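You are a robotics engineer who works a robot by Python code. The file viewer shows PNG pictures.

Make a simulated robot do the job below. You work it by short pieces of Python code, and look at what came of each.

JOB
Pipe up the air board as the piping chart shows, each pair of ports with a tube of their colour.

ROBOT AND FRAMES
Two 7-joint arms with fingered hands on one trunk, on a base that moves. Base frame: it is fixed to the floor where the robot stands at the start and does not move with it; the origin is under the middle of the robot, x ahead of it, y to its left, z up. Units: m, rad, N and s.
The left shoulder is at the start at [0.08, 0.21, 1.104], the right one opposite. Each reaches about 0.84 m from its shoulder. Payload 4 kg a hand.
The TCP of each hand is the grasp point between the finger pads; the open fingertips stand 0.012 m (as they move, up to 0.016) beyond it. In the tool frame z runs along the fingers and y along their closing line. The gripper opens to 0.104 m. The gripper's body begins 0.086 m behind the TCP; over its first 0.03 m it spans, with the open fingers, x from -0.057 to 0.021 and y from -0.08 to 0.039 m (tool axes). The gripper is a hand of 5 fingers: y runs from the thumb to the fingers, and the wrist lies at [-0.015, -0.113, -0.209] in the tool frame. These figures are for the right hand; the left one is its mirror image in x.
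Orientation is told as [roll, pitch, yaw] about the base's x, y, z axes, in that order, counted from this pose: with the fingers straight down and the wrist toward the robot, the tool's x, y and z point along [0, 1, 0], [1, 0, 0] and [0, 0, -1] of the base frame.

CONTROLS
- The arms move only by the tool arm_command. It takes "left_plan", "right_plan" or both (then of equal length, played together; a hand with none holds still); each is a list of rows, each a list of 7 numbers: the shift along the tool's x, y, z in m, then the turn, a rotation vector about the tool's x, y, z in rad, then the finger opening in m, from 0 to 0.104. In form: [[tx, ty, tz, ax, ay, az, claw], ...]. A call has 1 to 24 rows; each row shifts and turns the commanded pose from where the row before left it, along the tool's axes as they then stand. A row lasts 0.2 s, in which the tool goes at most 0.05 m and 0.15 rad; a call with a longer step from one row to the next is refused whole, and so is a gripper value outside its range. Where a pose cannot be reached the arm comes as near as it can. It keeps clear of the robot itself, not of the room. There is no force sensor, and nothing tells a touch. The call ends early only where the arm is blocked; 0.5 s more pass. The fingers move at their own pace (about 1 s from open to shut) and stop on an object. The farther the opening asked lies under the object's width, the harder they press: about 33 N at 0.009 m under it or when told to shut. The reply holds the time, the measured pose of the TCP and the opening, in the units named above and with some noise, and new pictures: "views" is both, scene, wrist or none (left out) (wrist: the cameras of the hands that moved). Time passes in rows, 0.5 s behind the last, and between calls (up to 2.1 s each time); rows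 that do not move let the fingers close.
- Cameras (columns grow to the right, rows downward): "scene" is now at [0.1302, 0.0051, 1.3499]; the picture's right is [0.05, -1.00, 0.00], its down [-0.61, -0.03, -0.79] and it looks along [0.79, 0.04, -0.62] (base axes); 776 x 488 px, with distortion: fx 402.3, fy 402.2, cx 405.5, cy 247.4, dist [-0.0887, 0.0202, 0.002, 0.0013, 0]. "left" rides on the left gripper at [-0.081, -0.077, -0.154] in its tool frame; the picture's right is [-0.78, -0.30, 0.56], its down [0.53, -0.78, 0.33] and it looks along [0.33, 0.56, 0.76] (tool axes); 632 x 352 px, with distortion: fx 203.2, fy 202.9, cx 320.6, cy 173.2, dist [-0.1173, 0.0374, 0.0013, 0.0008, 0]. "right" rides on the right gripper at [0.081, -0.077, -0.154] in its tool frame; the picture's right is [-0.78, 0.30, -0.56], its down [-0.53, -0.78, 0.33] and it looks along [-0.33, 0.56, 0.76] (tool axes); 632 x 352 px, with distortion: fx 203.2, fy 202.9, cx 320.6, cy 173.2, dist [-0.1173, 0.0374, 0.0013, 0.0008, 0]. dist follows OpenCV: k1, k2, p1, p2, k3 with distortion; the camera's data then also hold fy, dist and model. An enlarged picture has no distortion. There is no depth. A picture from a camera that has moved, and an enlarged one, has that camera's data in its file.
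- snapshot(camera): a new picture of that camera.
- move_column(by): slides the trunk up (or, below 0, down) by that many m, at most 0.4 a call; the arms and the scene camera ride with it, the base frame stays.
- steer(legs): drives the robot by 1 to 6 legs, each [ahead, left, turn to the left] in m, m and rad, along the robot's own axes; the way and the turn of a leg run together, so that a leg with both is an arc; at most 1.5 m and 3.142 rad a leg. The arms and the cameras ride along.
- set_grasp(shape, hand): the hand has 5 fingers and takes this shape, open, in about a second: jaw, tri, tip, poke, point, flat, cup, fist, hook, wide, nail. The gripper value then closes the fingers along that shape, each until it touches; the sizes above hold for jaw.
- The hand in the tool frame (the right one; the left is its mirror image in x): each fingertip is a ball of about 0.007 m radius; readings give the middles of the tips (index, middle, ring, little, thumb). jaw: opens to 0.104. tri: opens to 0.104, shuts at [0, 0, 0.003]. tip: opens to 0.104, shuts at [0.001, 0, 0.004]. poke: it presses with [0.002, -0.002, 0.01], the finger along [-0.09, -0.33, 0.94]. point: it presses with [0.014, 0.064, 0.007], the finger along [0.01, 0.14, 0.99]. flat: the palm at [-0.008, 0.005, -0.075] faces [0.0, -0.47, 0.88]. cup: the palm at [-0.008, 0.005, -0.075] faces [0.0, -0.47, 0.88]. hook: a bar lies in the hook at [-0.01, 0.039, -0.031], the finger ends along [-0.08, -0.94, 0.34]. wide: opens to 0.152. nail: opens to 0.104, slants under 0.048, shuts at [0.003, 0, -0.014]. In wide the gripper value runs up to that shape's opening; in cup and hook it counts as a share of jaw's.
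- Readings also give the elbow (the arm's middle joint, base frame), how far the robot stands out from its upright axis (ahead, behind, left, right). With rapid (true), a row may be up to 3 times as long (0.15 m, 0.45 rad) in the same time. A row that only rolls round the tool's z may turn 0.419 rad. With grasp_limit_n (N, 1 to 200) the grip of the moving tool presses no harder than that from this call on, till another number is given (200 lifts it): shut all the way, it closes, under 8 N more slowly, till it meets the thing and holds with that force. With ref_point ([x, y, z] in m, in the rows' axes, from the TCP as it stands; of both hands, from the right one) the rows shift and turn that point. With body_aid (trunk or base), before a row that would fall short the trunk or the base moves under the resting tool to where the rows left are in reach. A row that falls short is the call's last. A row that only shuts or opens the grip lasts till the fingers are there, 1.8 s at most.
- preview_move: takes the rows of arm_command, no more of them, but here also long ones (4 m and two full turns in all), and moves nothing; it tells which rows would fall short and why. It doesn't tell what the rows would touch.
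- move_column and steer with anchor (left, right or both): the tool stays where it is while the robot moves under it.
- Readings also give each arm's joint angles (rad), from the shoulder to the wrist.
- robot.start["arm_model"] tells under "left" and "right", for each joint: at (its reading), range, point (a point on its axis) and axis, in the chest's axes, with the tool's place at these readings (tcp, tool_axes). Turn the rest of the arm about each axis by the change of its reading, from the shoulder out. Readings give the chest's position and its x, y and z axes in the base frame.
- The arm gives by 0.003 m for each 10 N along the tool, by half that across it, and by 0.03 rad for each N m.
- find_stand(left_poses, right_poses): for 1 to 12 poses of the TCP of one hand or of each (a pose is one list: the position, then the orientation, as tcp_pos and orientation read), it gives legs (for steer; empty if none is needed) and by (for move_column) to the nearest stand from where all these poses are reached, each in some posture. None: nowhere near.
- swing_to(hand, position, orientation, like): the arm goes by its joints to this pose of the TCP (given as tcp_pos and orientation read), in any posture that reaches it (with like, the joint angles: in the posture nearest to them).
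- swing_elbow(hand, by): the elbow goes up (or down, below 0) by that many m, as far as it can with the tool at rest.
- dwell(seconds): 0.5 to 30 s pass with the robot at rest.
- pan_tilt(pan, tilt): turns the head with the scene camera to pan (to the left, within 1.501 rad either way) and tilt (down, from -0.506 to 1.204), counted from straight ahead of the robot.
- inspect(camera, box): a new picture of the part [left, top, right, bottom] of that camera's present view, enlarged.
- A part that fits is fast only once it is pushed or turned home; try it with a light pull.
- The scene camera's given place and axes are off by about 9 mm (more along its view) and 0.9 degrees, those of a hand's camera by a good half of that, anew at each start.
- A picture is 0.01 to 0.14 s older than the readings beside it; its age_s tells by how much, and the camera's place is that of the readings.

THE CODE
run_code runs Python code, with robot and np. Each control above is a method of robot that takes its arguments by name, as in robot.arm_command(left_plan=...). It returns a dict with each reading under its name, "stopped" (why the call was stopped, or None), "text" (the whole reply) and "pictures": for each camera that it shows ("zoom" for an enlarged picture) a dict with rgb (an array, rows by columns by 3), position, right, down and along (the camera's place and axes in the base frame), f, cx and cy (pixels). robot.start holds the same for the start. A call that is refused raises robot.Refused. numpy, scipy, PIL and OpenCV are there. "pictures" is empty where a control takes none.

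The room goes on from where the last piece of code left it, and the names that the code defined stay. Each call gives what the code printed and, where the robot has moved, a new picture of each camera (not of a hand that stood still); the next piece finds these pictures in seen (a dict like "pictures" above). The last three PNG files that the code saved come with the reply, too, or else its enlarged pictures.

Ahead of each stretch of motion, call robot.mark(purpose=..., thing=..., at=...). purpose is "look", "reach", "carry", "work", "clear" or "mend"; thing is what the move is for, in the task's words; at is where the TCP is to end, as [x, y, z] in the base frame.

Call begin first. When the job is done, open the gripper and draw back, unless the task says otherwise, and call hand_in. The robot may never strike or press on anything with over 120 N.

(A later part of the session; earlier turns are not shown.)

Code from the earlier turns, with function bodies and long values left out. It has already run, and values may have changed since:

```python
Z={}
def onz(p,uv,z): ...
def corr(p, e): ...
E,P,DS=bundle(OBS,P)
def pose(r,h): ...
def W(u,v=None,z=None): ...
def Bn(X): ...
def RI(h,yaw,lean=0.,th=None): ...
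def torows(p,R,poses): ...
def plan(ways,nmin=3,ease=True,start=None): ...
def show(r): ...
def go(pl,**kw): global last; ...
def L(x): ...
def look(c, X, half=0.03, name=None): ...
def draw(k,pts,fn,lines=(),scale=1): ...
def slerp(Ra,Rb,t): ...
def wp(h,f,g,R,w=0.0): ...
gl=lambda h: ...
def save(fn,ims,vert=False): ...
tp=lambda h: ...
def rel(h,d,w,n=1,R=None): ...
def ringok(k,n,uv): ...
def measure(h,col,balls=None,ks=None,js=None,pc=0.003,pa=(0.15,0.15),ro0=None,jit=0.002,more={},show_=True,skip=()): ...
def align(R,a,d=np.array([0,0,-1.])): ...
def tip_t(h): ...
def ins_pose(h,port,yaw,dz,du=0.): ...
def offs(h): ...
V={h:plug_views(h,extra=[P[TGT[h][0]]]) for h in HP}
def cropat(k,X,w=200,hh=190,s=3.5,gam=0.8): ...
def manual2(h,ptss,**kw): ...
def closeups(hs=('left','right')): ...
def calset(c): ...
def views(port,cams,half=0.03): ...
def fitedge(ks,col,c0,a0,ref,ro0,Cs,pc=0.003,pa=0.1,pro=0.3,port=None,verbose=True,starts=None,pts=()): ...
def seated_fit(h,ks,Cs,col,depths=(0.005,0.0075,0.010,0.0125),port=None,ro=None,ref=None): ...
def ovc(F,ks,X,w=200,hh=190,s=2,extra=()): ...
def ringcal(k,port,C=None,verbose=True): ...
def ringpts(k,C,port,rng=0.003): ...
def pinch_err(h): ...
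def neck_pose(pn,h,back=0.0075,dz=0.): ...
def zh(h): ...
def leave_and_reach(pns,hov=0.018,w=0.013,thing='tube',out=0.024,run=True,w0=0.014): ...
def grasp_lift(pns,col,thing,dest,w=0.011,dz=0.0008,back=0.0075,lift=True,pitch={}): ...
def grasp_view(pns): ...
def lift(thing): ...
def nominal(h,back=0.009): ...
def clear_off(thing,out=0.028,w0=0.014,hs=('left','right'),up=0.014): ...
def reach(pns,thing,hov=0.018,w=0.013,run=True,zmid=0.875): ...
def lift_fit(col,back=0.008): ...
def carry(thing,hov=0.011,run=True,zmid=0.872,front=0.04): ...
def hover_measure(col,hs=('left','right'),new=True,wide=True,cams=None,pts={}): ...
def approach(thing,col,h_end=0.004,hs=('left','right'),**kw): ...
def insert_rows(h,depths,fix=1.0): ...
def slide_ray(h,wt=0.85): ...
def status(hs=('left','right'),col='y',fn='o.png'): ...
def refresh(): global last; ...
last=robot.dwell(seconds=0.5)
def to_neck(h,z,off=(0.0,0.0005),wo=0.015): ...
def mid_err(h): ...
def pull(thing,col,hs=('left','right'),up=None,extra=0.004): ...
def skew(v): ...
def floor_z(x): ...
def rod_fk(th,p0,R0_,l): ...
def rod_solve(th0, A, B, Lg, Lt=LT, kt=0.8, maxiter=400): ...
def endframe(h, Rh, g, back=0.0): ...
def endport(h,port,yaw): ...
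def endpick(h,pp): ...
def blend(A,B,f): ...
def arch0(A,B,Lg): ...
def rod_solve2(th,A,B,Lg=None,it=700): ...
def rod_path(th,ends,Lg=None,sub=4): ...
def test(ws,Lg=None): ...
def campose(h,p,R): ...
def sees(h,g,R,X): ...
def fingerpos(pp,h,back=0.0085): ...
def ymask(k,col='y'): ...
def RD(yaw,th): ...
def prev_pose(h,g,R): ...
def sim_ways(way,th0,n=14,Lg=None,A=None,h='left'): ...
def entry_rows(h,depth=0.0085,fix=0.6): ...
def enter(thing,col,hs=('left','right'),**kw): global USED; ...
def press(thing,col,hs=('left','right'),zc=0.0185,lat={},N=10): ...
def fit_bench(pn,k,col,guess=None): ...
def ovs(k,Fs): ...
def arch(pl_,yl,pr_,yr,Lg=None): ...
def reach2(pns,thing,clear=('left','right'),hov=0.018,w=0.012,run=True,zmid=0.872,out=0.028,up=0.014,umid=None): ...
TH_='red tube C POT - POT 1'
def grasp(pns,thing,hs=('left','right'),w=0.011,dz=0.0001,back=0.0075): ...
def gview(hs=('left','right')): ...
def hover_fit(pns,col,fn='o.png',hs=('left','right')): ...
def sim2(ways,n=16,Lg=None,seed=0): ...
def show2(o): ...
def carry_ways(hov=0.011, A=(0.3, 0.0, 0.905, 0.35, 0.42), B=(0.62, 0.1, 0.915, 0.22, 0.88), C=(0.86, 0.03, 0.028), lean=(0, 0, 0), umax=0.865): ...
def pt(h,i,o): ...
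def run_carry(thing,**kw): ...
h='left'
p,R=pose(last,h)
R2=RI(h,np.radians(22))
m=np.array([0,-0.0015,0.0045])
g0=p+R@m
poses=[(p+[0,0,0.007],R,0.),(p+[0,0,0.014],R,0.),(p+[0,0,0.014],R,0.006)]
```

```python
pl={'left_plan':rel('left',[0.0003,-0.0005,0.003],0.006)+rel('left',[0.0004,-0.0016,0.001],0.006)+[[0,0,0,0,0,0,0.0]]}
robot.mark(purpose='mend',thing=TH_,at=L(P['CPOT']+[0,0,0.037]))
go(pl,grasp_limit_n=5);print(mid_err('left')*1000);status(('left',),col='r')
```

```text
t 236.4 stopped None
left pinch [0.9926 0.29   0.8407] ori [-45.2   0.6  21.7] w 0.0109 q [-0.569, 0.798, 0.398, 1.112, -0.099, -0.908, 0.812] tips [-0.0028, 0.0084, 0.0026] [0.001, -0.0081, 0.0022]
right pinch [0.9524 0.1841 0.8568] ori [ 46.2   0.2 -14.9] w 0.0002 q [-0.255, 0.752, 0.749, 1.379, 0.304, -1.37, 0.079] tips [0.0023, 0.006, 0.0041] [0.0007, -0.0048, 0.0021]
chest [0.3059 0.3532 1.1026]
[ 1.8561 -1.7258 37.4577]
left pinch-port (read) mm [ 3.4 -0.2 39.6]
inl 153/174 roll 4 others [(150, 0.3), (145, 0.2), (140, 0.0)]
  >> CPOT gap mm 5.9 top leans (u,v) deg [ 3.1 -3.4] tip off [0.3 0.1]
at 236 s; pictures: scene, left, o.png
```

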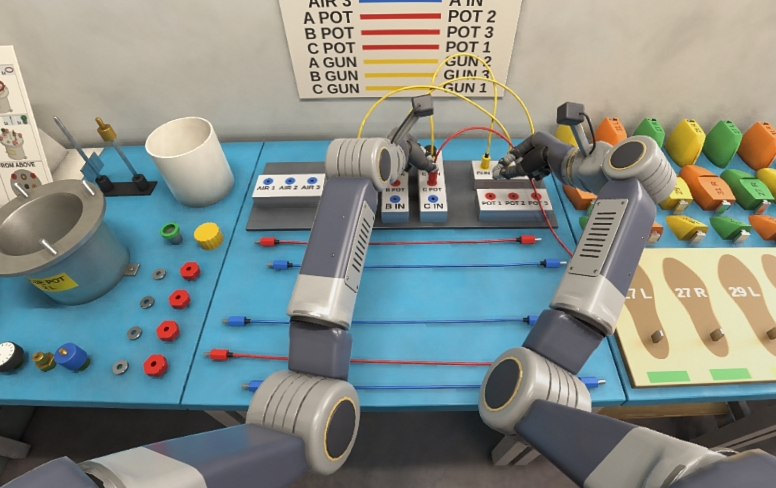

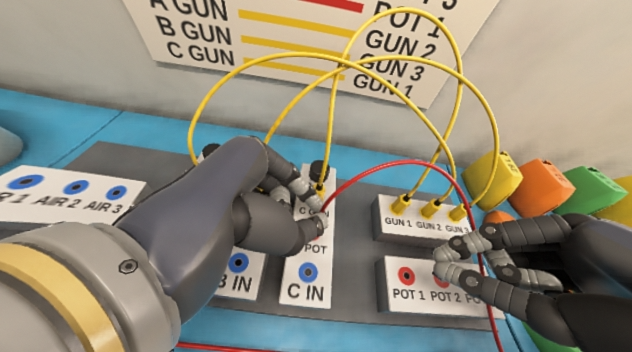

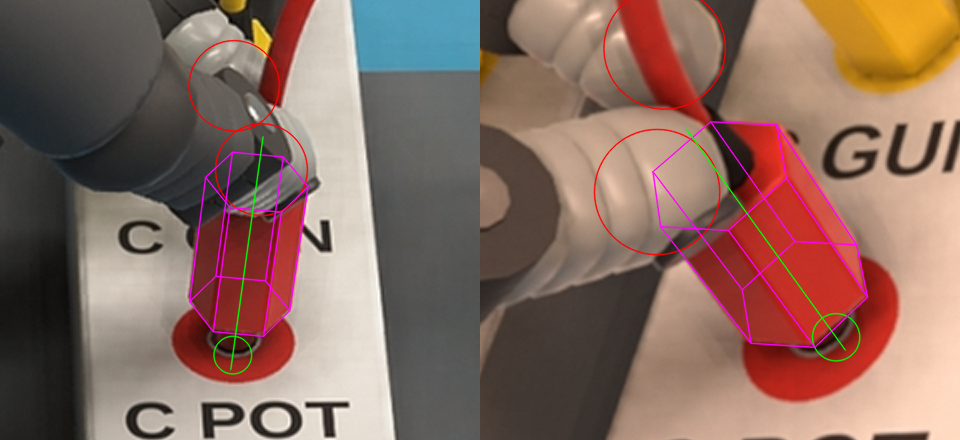

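```python
last=robot.dwell(seconds=0.5);show(last);print(last['text'][:1500])
X=P['CPOT']+[0,0,0.04];ks=(look('scene',X,0.035),look('right',X,0.045),look('left',X,0.035))
save('o.png',[draw(k,tp('left'),None,[],1) for k in ks],vert=True)
```

```text
t 236.9 stopped None
left pinch [0.9926 0.2899 0.8407] ori [-45.2   0.6  21.7] w 0.0109 q [-0.569, 0.798, 0.398, 1.112, -0.099, -0.906, 0.812] tips [-0.0028, 0.0084, 0.0026] [0.001, -0.0081, 0.0022]
right pinch [0.9523 0.1841 0.8567] ori [ 46.2   0.2 -14.9] w 0.0002 q [-0.255, 0.752, 0.749, 1.379, 0.304, -1.37, 0.079] tips [0.0023, 0.006, 0.0041] [0.0007, -0.0048, 0.0021]
chest [0.3059 0.3532 1.1026]
t: 236.9
left_tcp_pos: [1.0163, -0.1895, 0.8428]
left_orientation: [-0.789, 0.011, -0.093]
left_gripper_width: 0.0109
left_shape: tip
left_fingertips: [[-0.0028, 0.0084, 0.0026], [0.0075, -0.0025, -0.0572], [0.0253, -0.0047, -0.0641], [0.0364, -0.0057, -0.0694], [0.001, -0.0081, 0.0022]]
left_joint angles: [-0.569, 0.798, 0.398, 1.112, -0.099, -0.906, 0.812]
left_elbow: [0.6909, 0.1525, 0.8804]
right_tcp_pos: [0.9302, -0.2705, 0.8588]
right_orientation: [0.806, 0.004, -0.731]
right_gripper_width: 0.0002
right_shape: tip
right_fingertips: [[0.0023, 0.006, 0.0041], [-0.0087, -0.0032, -0.0564], [-0.0248, -0.0056, -0.064], [-0.0362, -0.0059, -0.0694], [0.0007, -0.0048, 0.0021]]
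right_joint angles: [-0.255, 0.752, 0.749, 1.379, 0.304, -1.37, 0.079]
right_elbow: [0.596, -0.0734, 0.8742]
trunk travel left (down, up): [-0.479, 0.361]
robot x, y, heading: [0.4261, 0.1772, -0.468]
stands out: [0.721, 0.27, 0.299, 0.357]
chest position: [0.4329, 0.1758, 1.1026]
chest axes: [[0.8923, -0.4515, -0.003], [0.4515, 0.8923, 0.0003], [0.0025, -0.0017, 1.0]]
head pan, tilt: [0.0, 0.92]
at 237 s; pictures: scene, o.png
```

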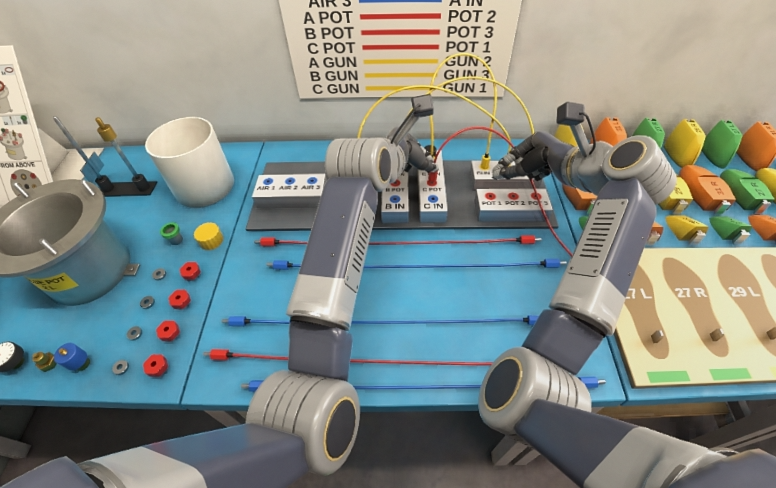

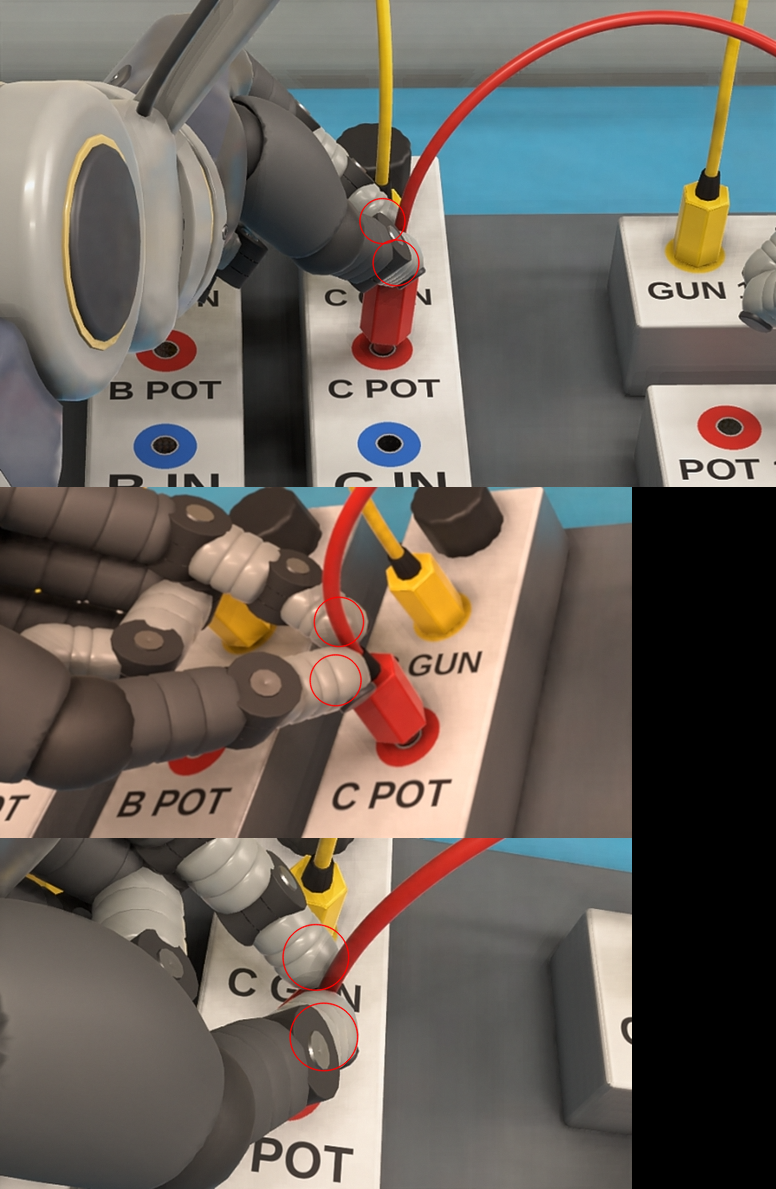

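```python
pl={'left_plan':rel('left',[-0.0022,0.0016,-0.004],0.0,2)+rel('left',[0.0,0.0,-0.016],0.0,5)}
robot.mark(purpose='work',thing=TH_,at=L(P['CPOT']+[0,0,0.029]))
go(pl,grasp_limit_n=10);print(mid_err('left')*1000);status(('left',),col='r')
```

```text
t 238.6 stopped None
left pinch [0.9911 0.292  0.8325] ori [-46.   -0.1  21.9] w 0.0121 q [-0.567, 0.77, 0.401, 1.11, -0.08, -0.862, 0.805] tips [-0.0017, 0.0089, 0.0026] [-0.0037, -0.0071, 0.001]
right pinch [0.952  0.1874 0.8583] ori [ 46.2   0.1 -14.9] w 0.0002 q [-0.253, 0.752, 0.749, 1.374, 0.304, -1.367, 0.077] tips [0.0023, 0.006, 0.0041] [0.0007, -0.0048, 0.0021]
chest [0.3035 0.3521 1.1039]
[ 0.3418  0.2459 29.281 ]
left pinch-port (read) mm [ 2.8  1.3 33.1]
inl 108/131 roll 3 others [(100, 0.3), (91, 2.0), (89, 3.2)]
  >> CPOT gap mm 6.3 top leans (u,v) deg [ 5. -4.] tip off [-0.3  0.2]
at 239 s; pictures: scene, left, o.png
```

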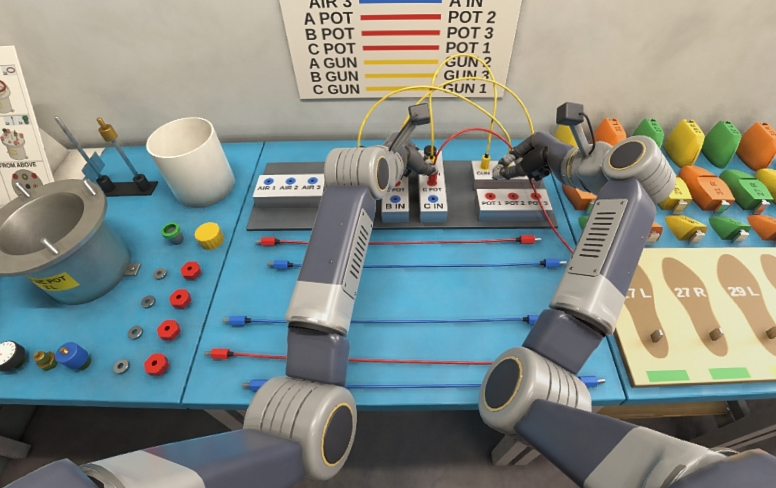

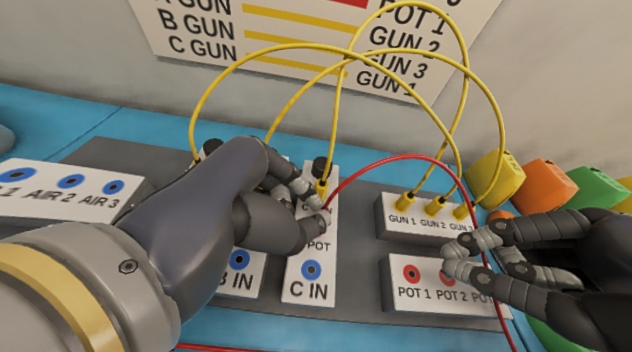

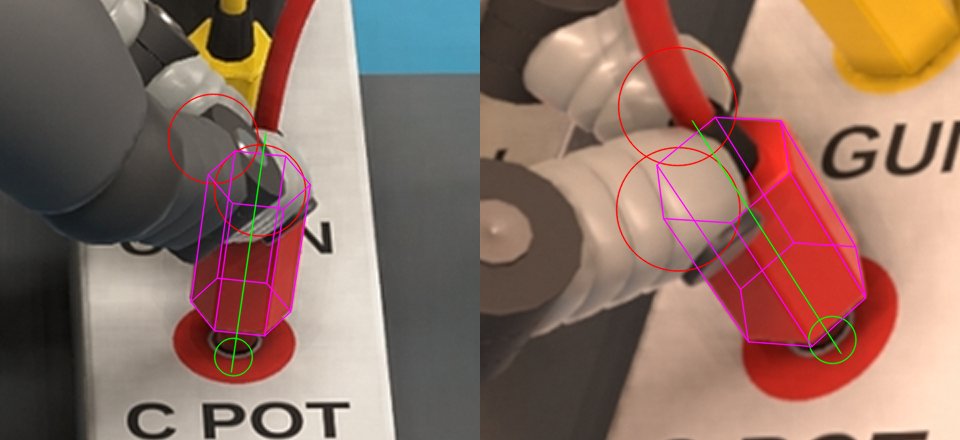

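```python
pl={'left_plan':rel('left',[0,0,0.012],0.0,2)+[[0,0,0,0,0,0,0.013]]+rel('left',[0.0028,-0.0035,0.007],0.013,2)}
robot.mark(purpose='mend',thing=TH_,at=L(P['CPOT']+[0,0,0.037]))
go(pl,grasp_limit_n=5);print(mid_err('left')*1000);status(('left',),col='r')
```

```text
t 240.1 stopped None
left pinch [0.9942 0.2884 0.8392] ori [-45.    0.6  21.7] w 0.0142 q [-0.583, 0.803, 0.422, 1.1, -0.112, -0.894, 0.803] tips [-0.0006, 0.0138, 0.0037] [0.0002, -0.0145, 0.0025]
right pinch [0.9521 0.1852 0.8568] ori [ 46.2   0.2 -14.9] w 0.0002 q [-0.255, 0.749, 0.749, 1.377, 0.305, -1.367, 0.077] tips [0.0023, 0.006, 0.0041] [0.0007, -0.0048, 0.0021]
chest [0.3054 0.352  1.1039]
[ 3.3924 -3.4042 35.9463]
left pinch-port (read) mm [ 4.4 -2.1 37.1]
inl 109/138 roll 3 others [(105, 0.2), (98, 0.7), (95, 4.7)]
  >> CPOT gap mm 5.8 top leans (u,v) deg [ 2.3 -2.2] tip off [ 0.1 -0.2]
at 240 s; pictures: scene, left, o.png
```

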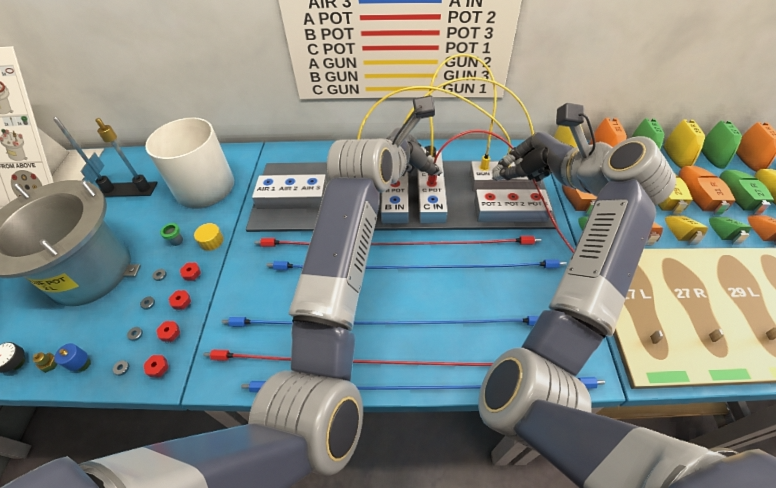

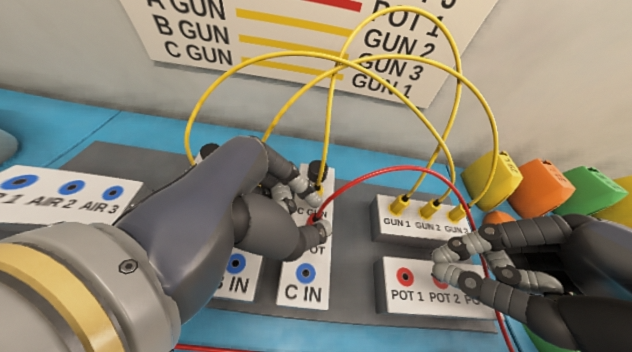

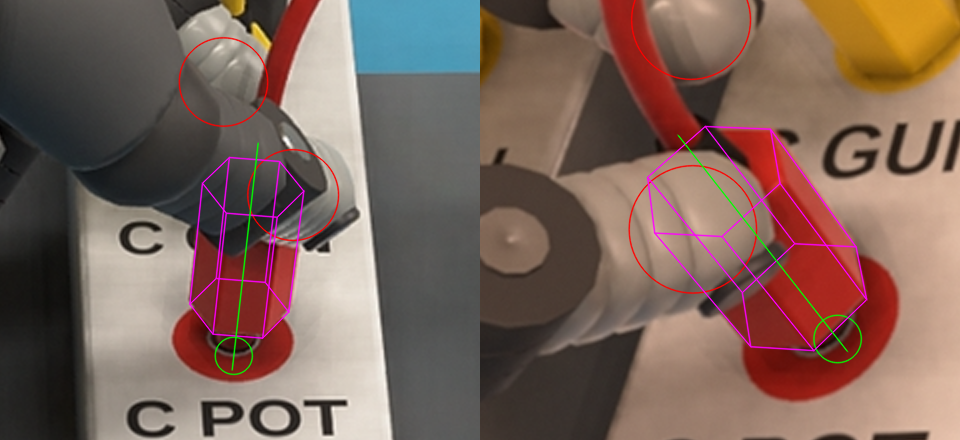

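```python
pl={'left_plan':rel('left',[-0.003,0.0027,0.0],0.013,1)+[[0,0,0,0,0,0,0.013],[0,0,0,0,0,0,0.0]]}
robot.mark(purpose='mend',thing=TH_,at=L(P['CPOT']+[0,0,0.036]))
go(pl,grasp_limit_n=5);print(mid_err('left')*1000);status(('left',),col='r')
```

```text
t 242.0 stopped None
left pinch [0.9914 0.2911 0.8402] ori [-45.    0.5  21.7] w 0.0 q [-0.583, 0.792, 0.424, 1.122, -0.105, -0.904, 0.799] tips [-0.0028, 0.0045, 0.0037] [-0.0008, -0.0106, 0.0043]
right pinch [0.9522 0.1855 0.8568] ori [ 46.2   0.2 -14.9] w 0.0002 q [-0.255, 0.749, 0.749, 1.377, 0.305, -1.367, 0.077] tips [0.0023, 0.006, 0.0041] [0.0007, -0.0048, 0.0021]
chest [0.3052 0.3524 1.104 ]
[ 0.6493 -0.6499 36.9427]
left pinch-port (read) mm [-0.2 -2.  38.6]
inl 138/162 roll 2 others [(132, 0.1), (122, 0.5), (119, 0.6)]
  >> CPOT gap mm 5.8 top leans (u,v) deg [-0. -4.] tip off [0.1 0. ]
at 242 s; pictures: scene, left, o.png
```

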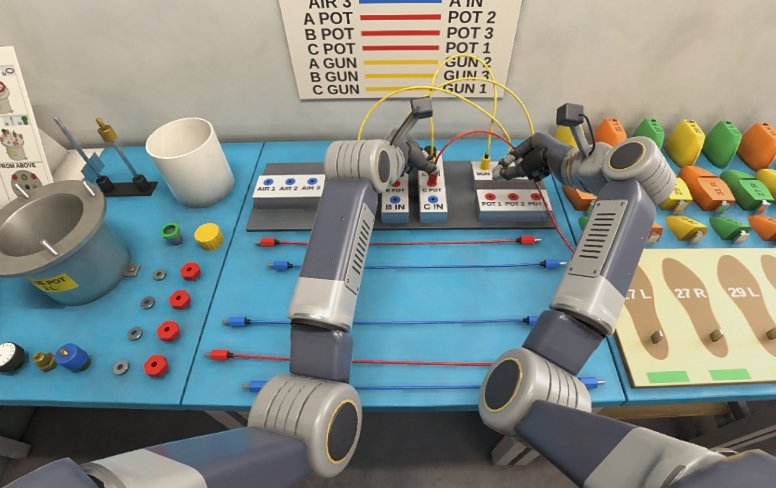

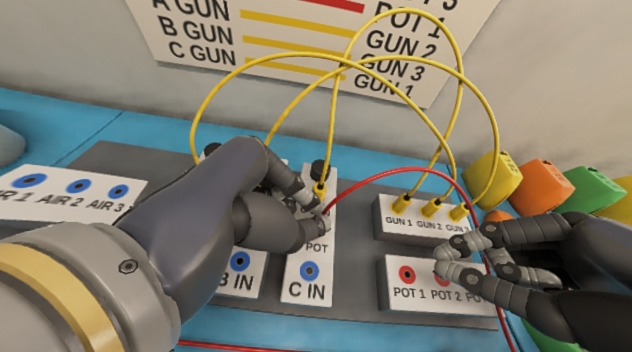

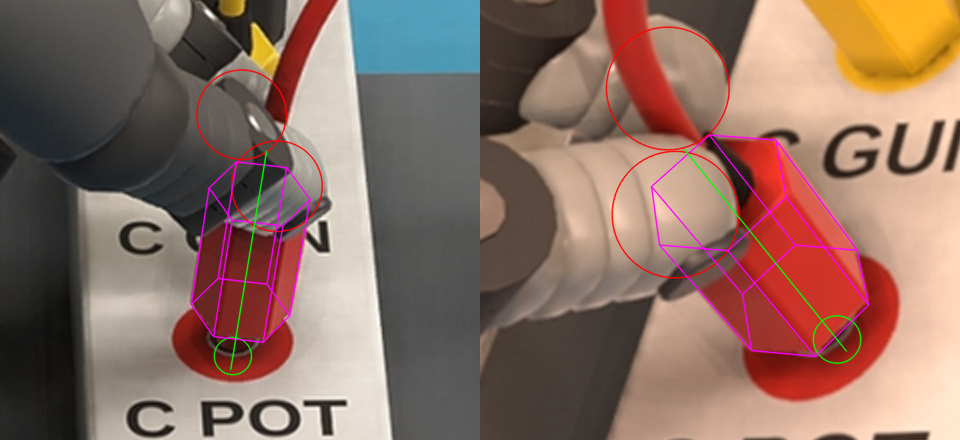

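```python
robot.mark(purpose='work',thing=TH_,at=L(P['CPOT']+[0,0,0.034]))
go({'left_plan':rel('left',[0.0002,0.003,-0.0035],0.0,2)});print(mid_err('left')*1000);status(('left',),col='r')
```

```text
t 242.9 stopped None
left pinch [0.9914 0.2931 0.8402] ori [-45.4   0.4  21.7] w 0.0 q [-0.579, 0.785, 0.424, 1.124, -0.096, -0.897, 0.792] tips [-0.0016, 0.0071, 0.0053] [0.0003, -0.0094, 0.0036]
right pinch [0.9518 0.1851 0.8569] ori [ 46.2   0.2 -14.9] w 0.0002 q [-0.255, 0.749, 0.749, 1.375, 0.305, -1.365, 0.077] tips [0.0023, 0.006, 0.0041] [0.0007, -0.0048, 0.0021]
chest [0.305  0.3524 1.1049]
[ 0.6405  1.3466 36.96  ]
left pinch-port (read) mm [ 1.4  1.2 37.5]
inl 136/146 roll 6 others [(135, 0.1), (134, 0.1), (134, 0.3)]
  >> CPOT gap mm 5.7 top leans (u,v) deg [ 0.5 -3.1] tip off [0.3 0.3]
at 243 s; pictures: scene, o.png
```

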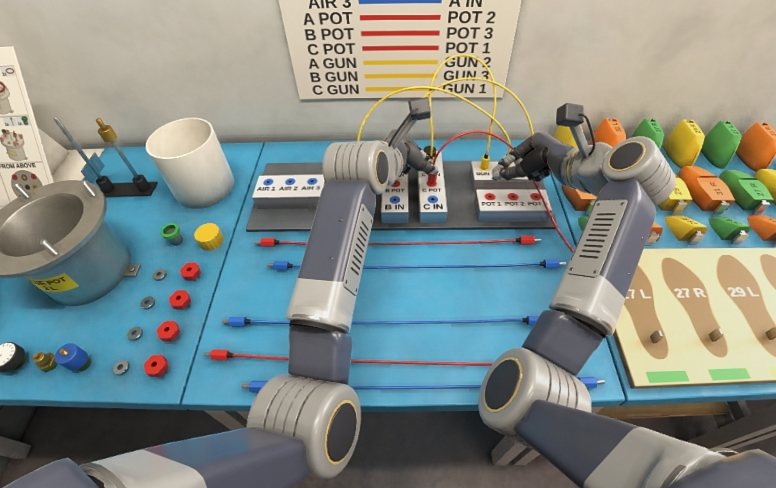

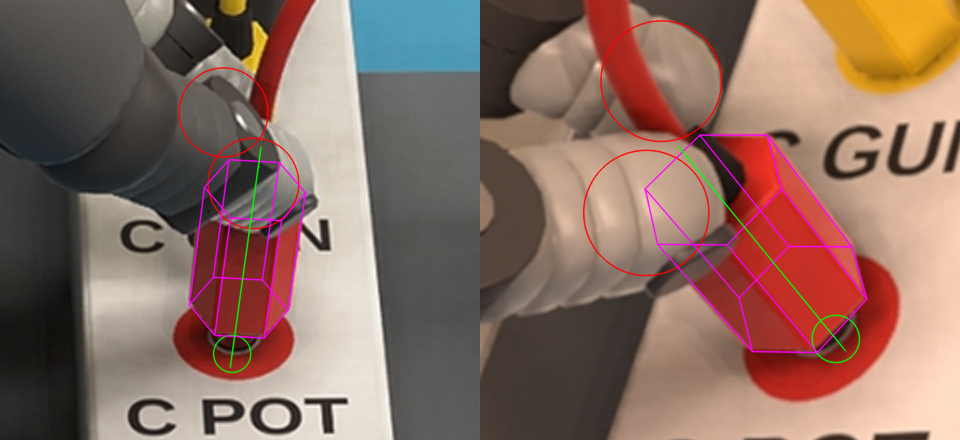

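```python
go({'left_plan':rel('left',[0,0.0005,-0.005],0.0,2)+rel('left',[-0.0006,0.0025,-0.003],0.0,2)},grasp_limit_n=10);print(mid_err('left')*1000);status(('left',),col='r')
```

```text
t 244.2 stopped None
left pinch [0.9915 0.2955 0.8353] ori [-45.7   0.2  21.6] w 0.0 q [-0.576, 0.775, 0.428, 1.122, -0.082, -0.881, 0.784] tips [-0.0016, 0.0057, 0.0044] [-0.0018, -0.0088, 0.0041]
right pinch [0.9516 0.1854 0.8571] ori [ 46.2   0.2 -14.9] w 0.0002 q [-0.255, 0.75, 0.749, 1.374, 0.305, -1.365, 0.075] tips [0.0023, 0.006, 0.0041] [0.0007, -0.0048, 0.0021]
chest [0.3042 0.3522 1.1047]
[ 0.7714  3.7501 32.072 ]
left pinch-port (read) mm [ 1.4  2.9 33.5]
inl 139/148 roll 7 others [(136, 0.0), (135, 0.0), (135, 0.1)]
  >> CPOT gap mm 3.5 top leans (u,v) deg [ 1.3 -1.8] tip off [0.1 0.1]
at 245 s; pictures: scene, left, o.png
```

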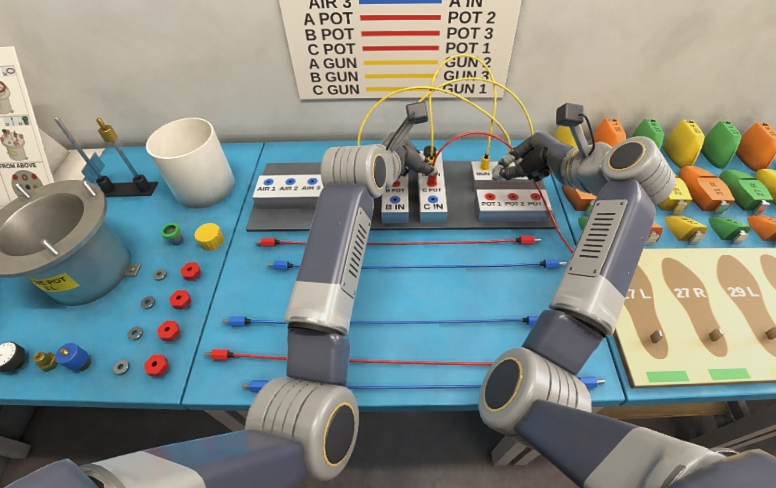

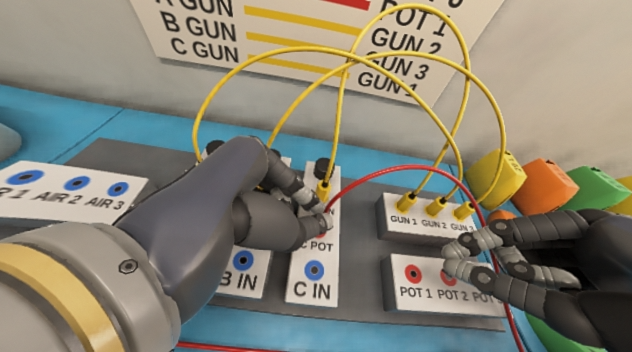

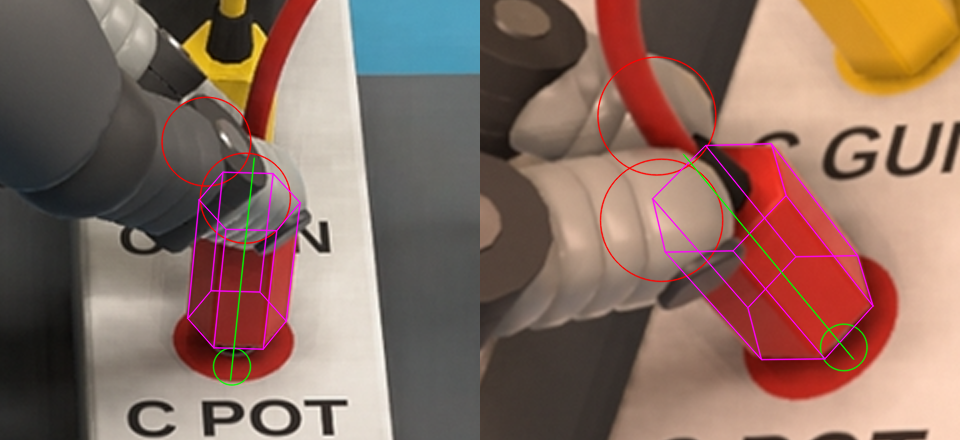

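```python
go({'left_plan':rel('left',[-0.0005,0.0007,-0.008],0.0,3)});print(mid_err('left')*1000);status(('left',),col='r')
```

```text
t 245.6 stopped None
left pinch [0.9898 0.2983 0.8295] ori [-45.7   0.2  21.6] w 0.0 q [-0.574, 0.761, 0.429, 1.121, -0.075, -0.867, 0.777] tips [-0.0032, 0.0016, 0.003] [-0.003, -0.0083, 0.0024]
right pinch [0.9521 0.1859 0.859 ] ori [ 46.2   0.2 -14.9] w 0.0002 q [-0.255, 0.75, 0.749, 1.374, 0.305, -1.365, 0.077] tips [0.0023, 0.006, 0.0041] [0.0007, -0.0048, 0.0021]
chest [0.304  0.3527 1.1047]
[-0.994   6.5542 26.272 ]
left pinch-port (read) mm [-2.1  5.2 29.8]
inl 136/152 roll 9 others [(132, 0.0), (129, 0.2), (124, 0.4)]
  >> CPOT gap mm 0.4 top leans (u,v) deg [ 0.4 -2.4] tip off [0.5 0.1]
at 246 s; pictures: scene, left, o.png
```

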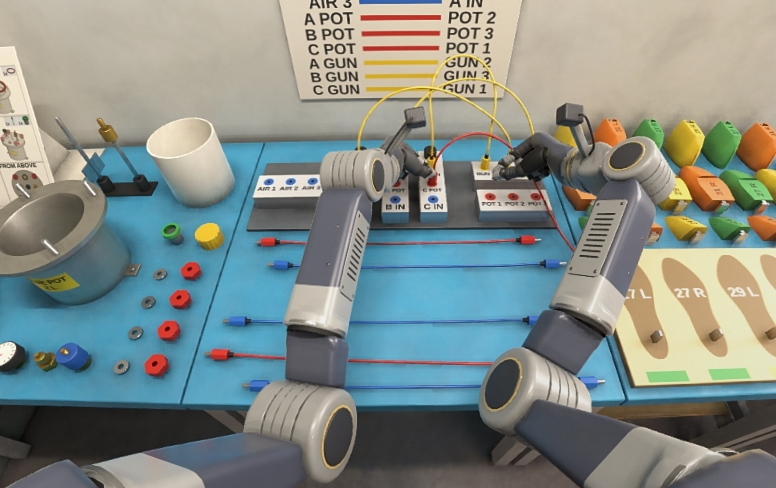

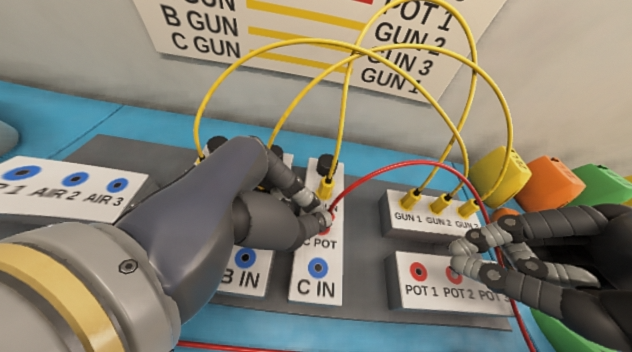

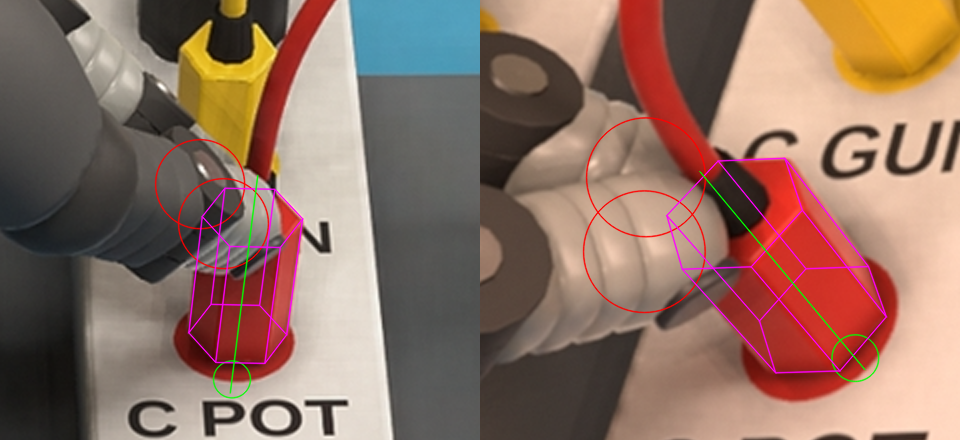

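```python
pl={'left_plan':rel('left',[0,0,0.009],0.0,1)+[[0,0,0,0,0,0,0.012]]+rel('left',[0.0018,-0.0065,0.0035],0.012,2)+[[0,0,0,0,0,0,0.0]]}
robot.mark(purpose='work',thing=TH_+', light pull',at=L(P['CPOT']+[0,0,0.031]))
go(pl,grasp_limit_n=5);print(mid_err('left')*1000);status(('left',),col='r')
save('l.png',[Z[k]['rgb'] for k in V['left']],vert=True)
```

```text
t 249.5 stopped None
left pinch [0.9923 0.2903 0.8339] ori [-45.1   0.6  21.7] w 0.0 q [-0.581, 0.787, 0.422, 1.105, -0.101, -0.885, 0.798] tips [-0.0011, 0.0059, 0.0048] [-0.0003, -0.0104, 0.0035]
right pinch [0.9535 0.1864 0.856 ] ori [ 46.2   0.2 -14.9] w 0.0002 q [-0.255, 0.749, 0.749, 1.377, 0.305, -1.367, 0.077] tips [0.0023, 0.006, 0.0041] [0.0007, -0.0048, 0.0021]
chest [0.304  0.3521 1.1047]
[ 1.4975 -1.4549 30.6514]
left pinch-port (read) mm [ 1.2 -1.8 31.4]
inl 121/134 roll 9 others [(119, 0.1), (118, 0.0), (114, 0.1)]
  >> CPOT gap mm 0.4 top leans (u,v) deg [ 0.7 -2.1] tip off [0.2 0.2]
at 250 s; pictures: scene, left, o.png, l.png
```

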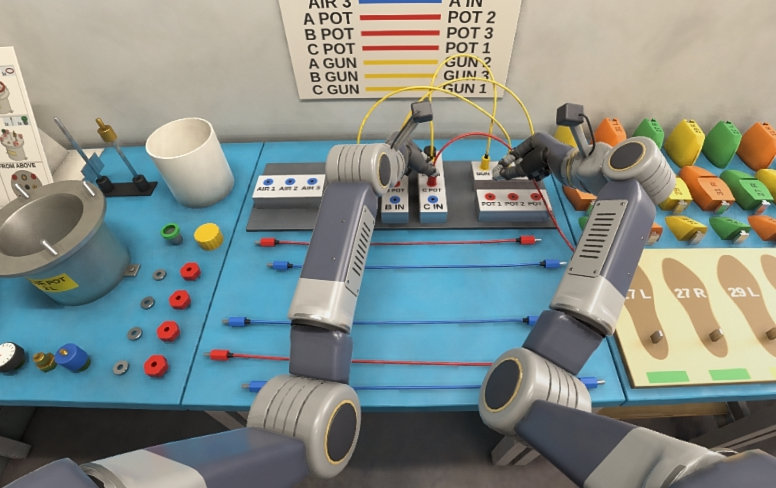

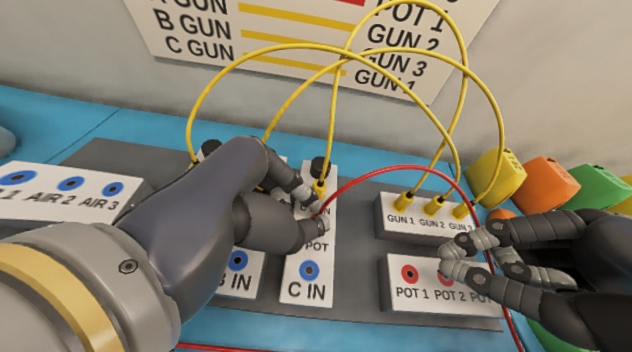

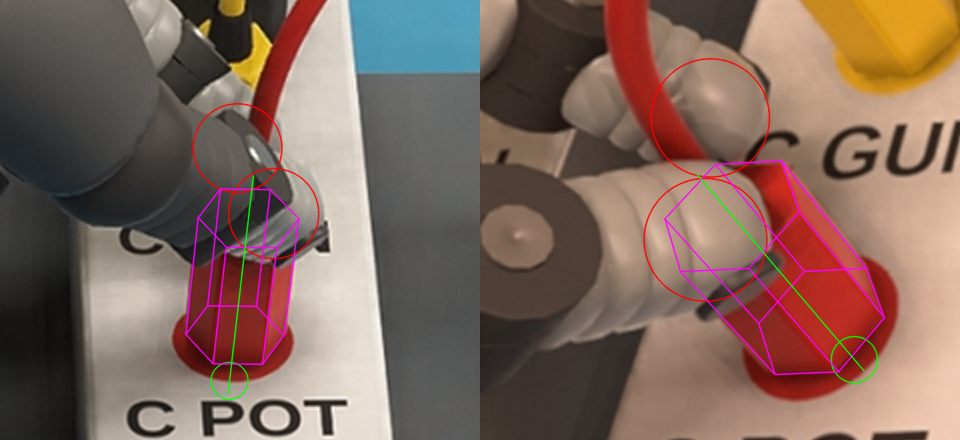

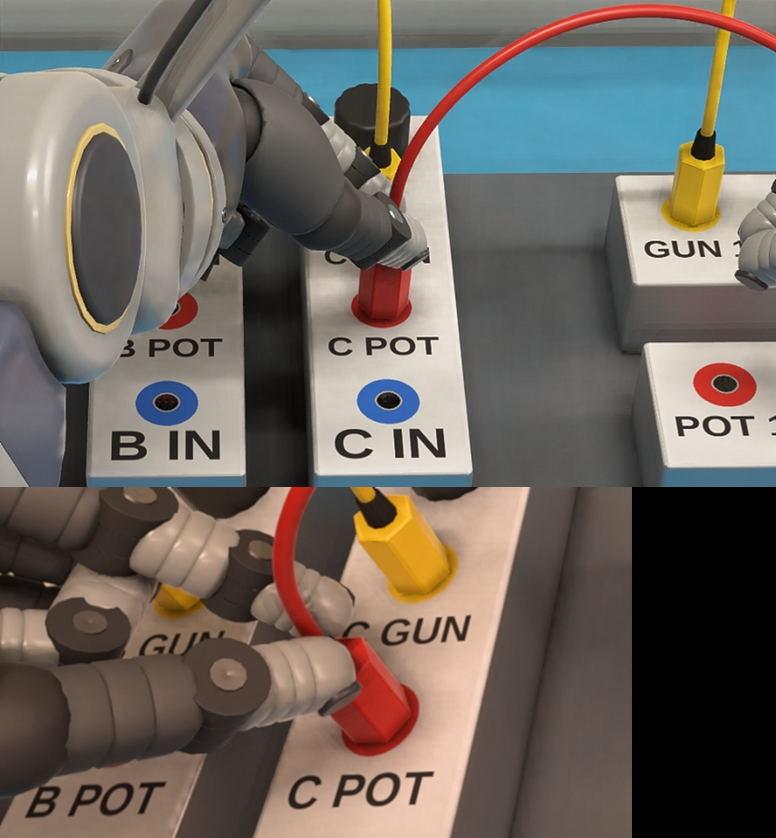

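```python
pl={'left_plan':rel('left',[-0.0012,0.0025,-0.0125],0.0,3)+[[0,0,0,0,0,0,0.0]]+rel('left',[0,0,0.0115],0.0,2)+rel('left',[0,0,0.004],0.0,2)}
robot.mark(purpose='work',thing=TH_+', press home and light pull',at=L(P['CPOT']+[0,0,0.033]))
go(pl,grasp_limit_n=6);print(mid_err('left')*1000);status(('left',),col='r')
ks=(look('scene',W(0.86,0.09,0.77),0.06),look('right',W(0.87,0.11,0.77),0.06))
save('l.png',[Z[k]['rgb'] for k in ks],vert=True);print(ks)
```

```text
t 251.6 stopped None
left pinch [0.9908 0.291  0.8338] ori [-45.1   0.6  21.7] w 0.0 q [-0.581, 0.782, 0.421, 1.115, -0.101, -0.894, 0.799] tips [-0.0012, 0.0061, 0.0056] [-0.0003, -0.0092, 0.0035]
right pinch [0.9538 0.1864 0.8559] ori [ 46.2   0.2 -14.9] w 0.0002 q [-0.255, 0.749, 0.749, 1.379, 0.305, -1.367, 0.077] tips [0.0023, 0.006, 0.0041] [0.0007, -0.0048, 0.0021]
chest [0.3047 0.3519 1.1046]
[ 0.0163 -0.7505 30.5514]
left pinch-port (read) mm [ 0.5 -1.2 31. ]
inl 120/134 roll 10 others [(119, 0.0), (117, 0.1), (112, 0.2)]
  >> CPOT gap mm -0.4 top leans (u,v) deg [-1.1 -0.9] tip off [0.4 0.2]
('s_390', 'r_391')
at 252 s; pictures: scene, o.png, l.png
```

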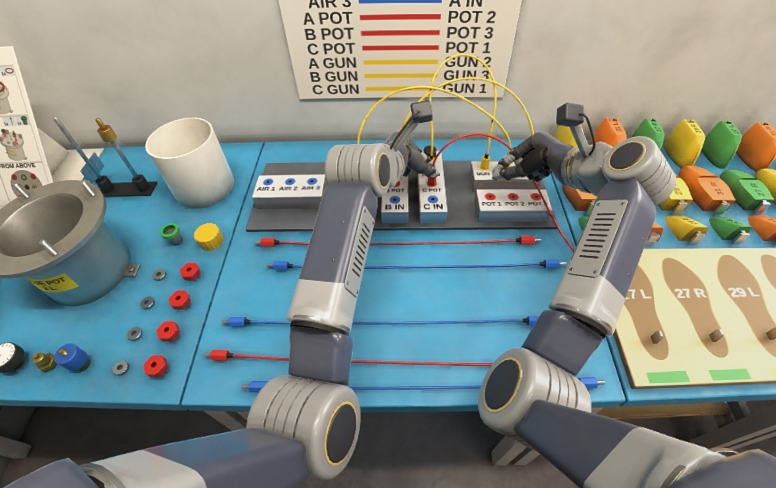

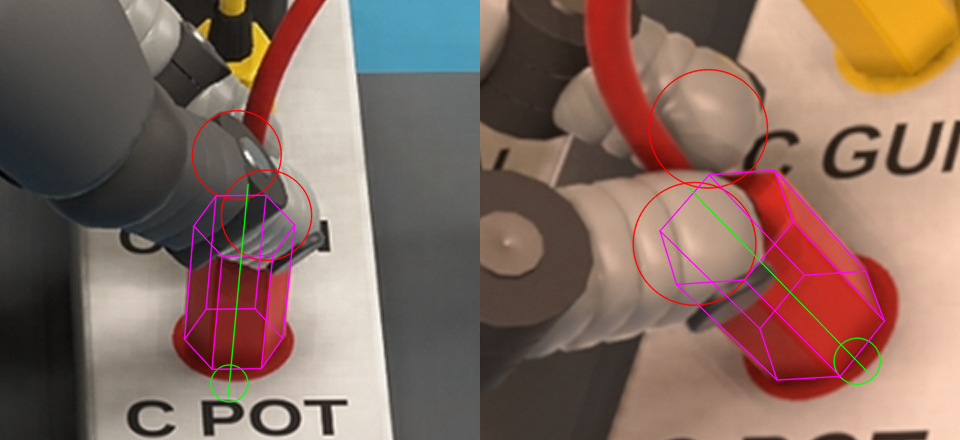

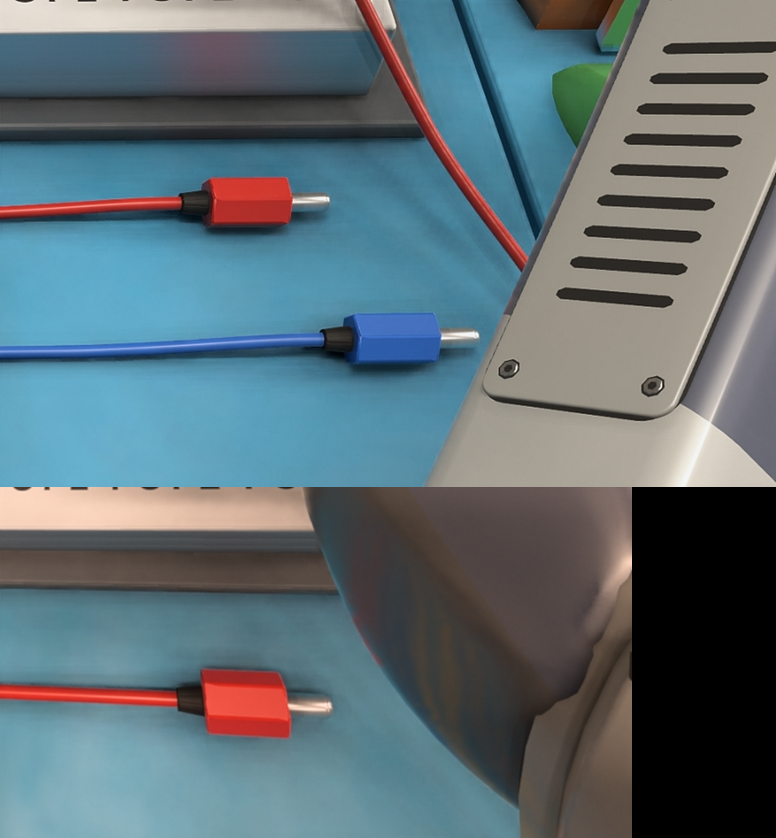

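```python
Rl=pose(last,'left')[1];g0=gl('left');d=-zh('left')*0.028+[0,0,0.014];Rr=pose(last,'right')[1];Rr2=RI('right',np.radians(5))
ways={'left':[wp('left',0.1,g0,Rl,0.012),wp('left',0.6,g0+d,Rl,0.012),wp('left',1.0,W(0.965,0.345,0.868),RI('left',np.radians(20)),0.012)],
      'right':[wp('right',0.55,W(0.875,0.13,0.915),slerp(Rr,Rr2,0.6)),wp('right',1.0,W(0.815,0.145,0.945),Rr2)]}
pl=plan(ways,nmin=12)
for r_ in pl['left_plan']: r_[6]=0.012
t=robot.preview_move(**pl)['text'];print(len(pl['left_plan']),t[:t.find('left fingertips')])
if t.startswith('every'):
    robot.mark(purpose='mend',thing=TH_+' (dropped plug)',at=L(ways['right'][-1][1]));go(pl)
    ks=(look('scene',W(0.82,0.09,0.85),0.12),look('left',W(0.82,0.09,0.85),0.12))
    save('o.png',[Z[k]['rgb'] for k in ks],vert=True)
```

```text
12 every row is in reach

t 254.5 stopped None
left pinch [0.9638 0.3456 0.8705] ori [-45.7  -0.1  20. ] w 0.013 q [-0.518, 0.714, 0.436, 1.367, 0.035, -1.089, 0.661] tips [-0.0012, 0.0134, 0.0047] [-0.0002, -0.0143, 0.0027]
right pinch [0.8124 0.1446 0.9452] ori [45.7 -0.4 -5.3] w 0.0002 q [-0.129, 0.756, 0.785, 1.829, 0.456, -2.004, 0.056] tips [0.0023, 0.006, 0.0041] [0.0007, -0.0048, 0.0021]
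chest [0.3049 0.3516 1.1021]
at 255 s; pictures: scene, right, left, o.png
```

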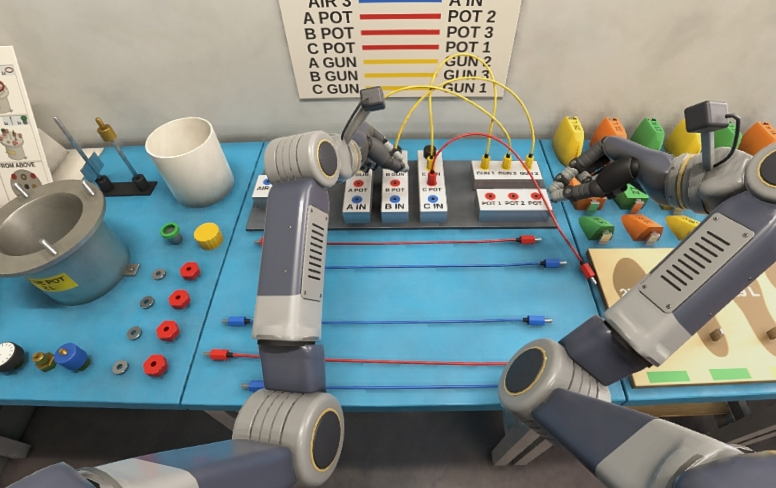

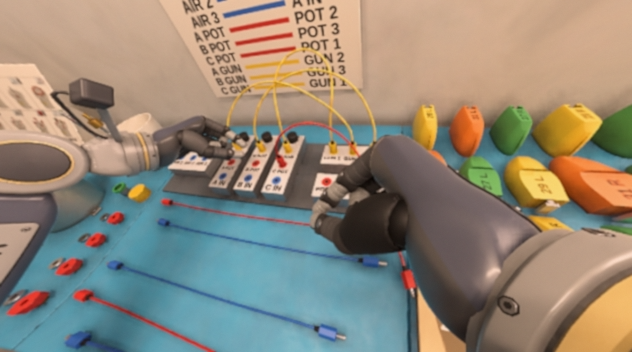

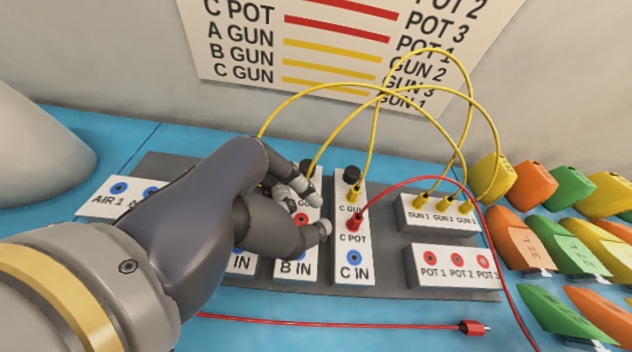

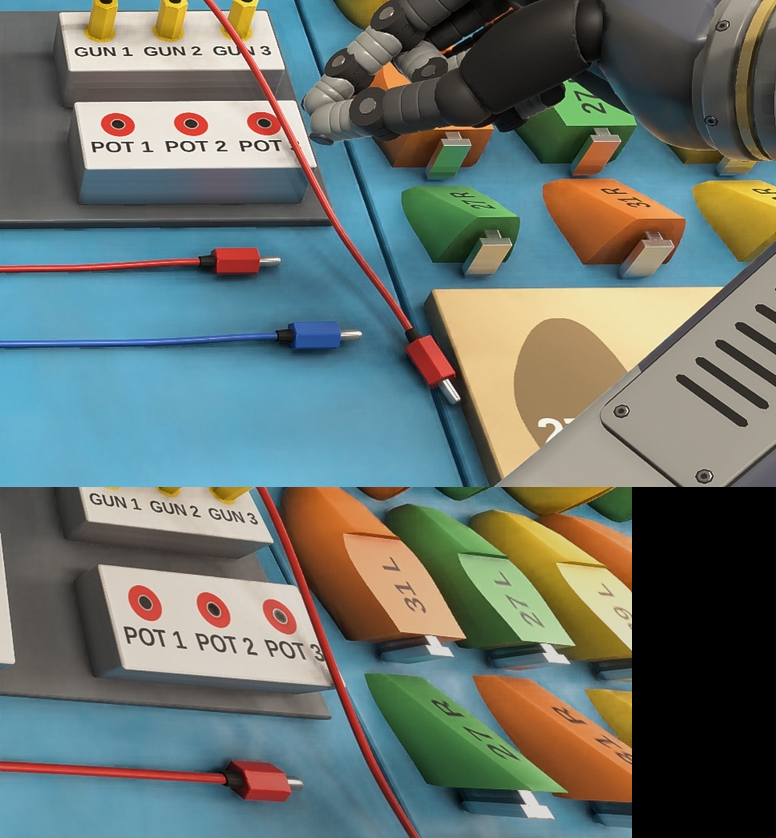

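```python
full=robot.snapshot(camera='scene')['pictures']['scene'];Cf=corr(full,E['s'])
c0=onz(Cf,np.array([586,265.]),0.7675);print(Bn(c0))
ks=(look('scene',c0,0.035),look('right',c0,0.045));print(ks)
save('o.png',[Z[k]['rgb'] for k in ks],vert=True)
print(robot.start['arm_model']['right'])
```

```text
[0.8231 0.0355 0.7675]
('s_394', 'r_395')
{'at': [-0.10455, 0.55816, -0.00175, 2.07886, -0.06912, -1.99142, 0.0569], 'range': [[-1.8675, 1.8675], [-1.15192, 2.16421], [-2.56563, 2.56563], [0.03491, 2.56563], [-2.86234, 2.86234], [-2.00713, 2.00713], [-3.00197, 3.00197]], 'point': [[0.0768, -0.2102, 0.0703], [0.077, -0.2101, 0.0003], [0.1246, -0.2052, -0.0759], [0.2189, -0.1953, -0.2644], [0.2473, -0.1922, -0.1706], [0.3449, -0.1816, 0.0083], [0.3872, -0.1816, -0.0475]], 'axis': [[0.0027, 0.0001, -1.0], [0.1044, -0.9945, 0.0002], [0.5291, 0.0554, -0.8467], [0.1059, -0.9944, 0.0011], [0.4782, 0.0519, 0.8767], [0.0454, -0.9984, 0.0343], [0.6054, 0.0002, -0.796]], 'slides': [False, False, False, False, False, False, False], 'tcp': [0.4593, -0.1666, -0.2005], 'tool_axes': [[-0.0001, 1.0, 0.0001], [1.0, 0.0001, 0.0044], [0.0044, 0.0001, -1.0]]}
at 255 s; pictures: o.png
```

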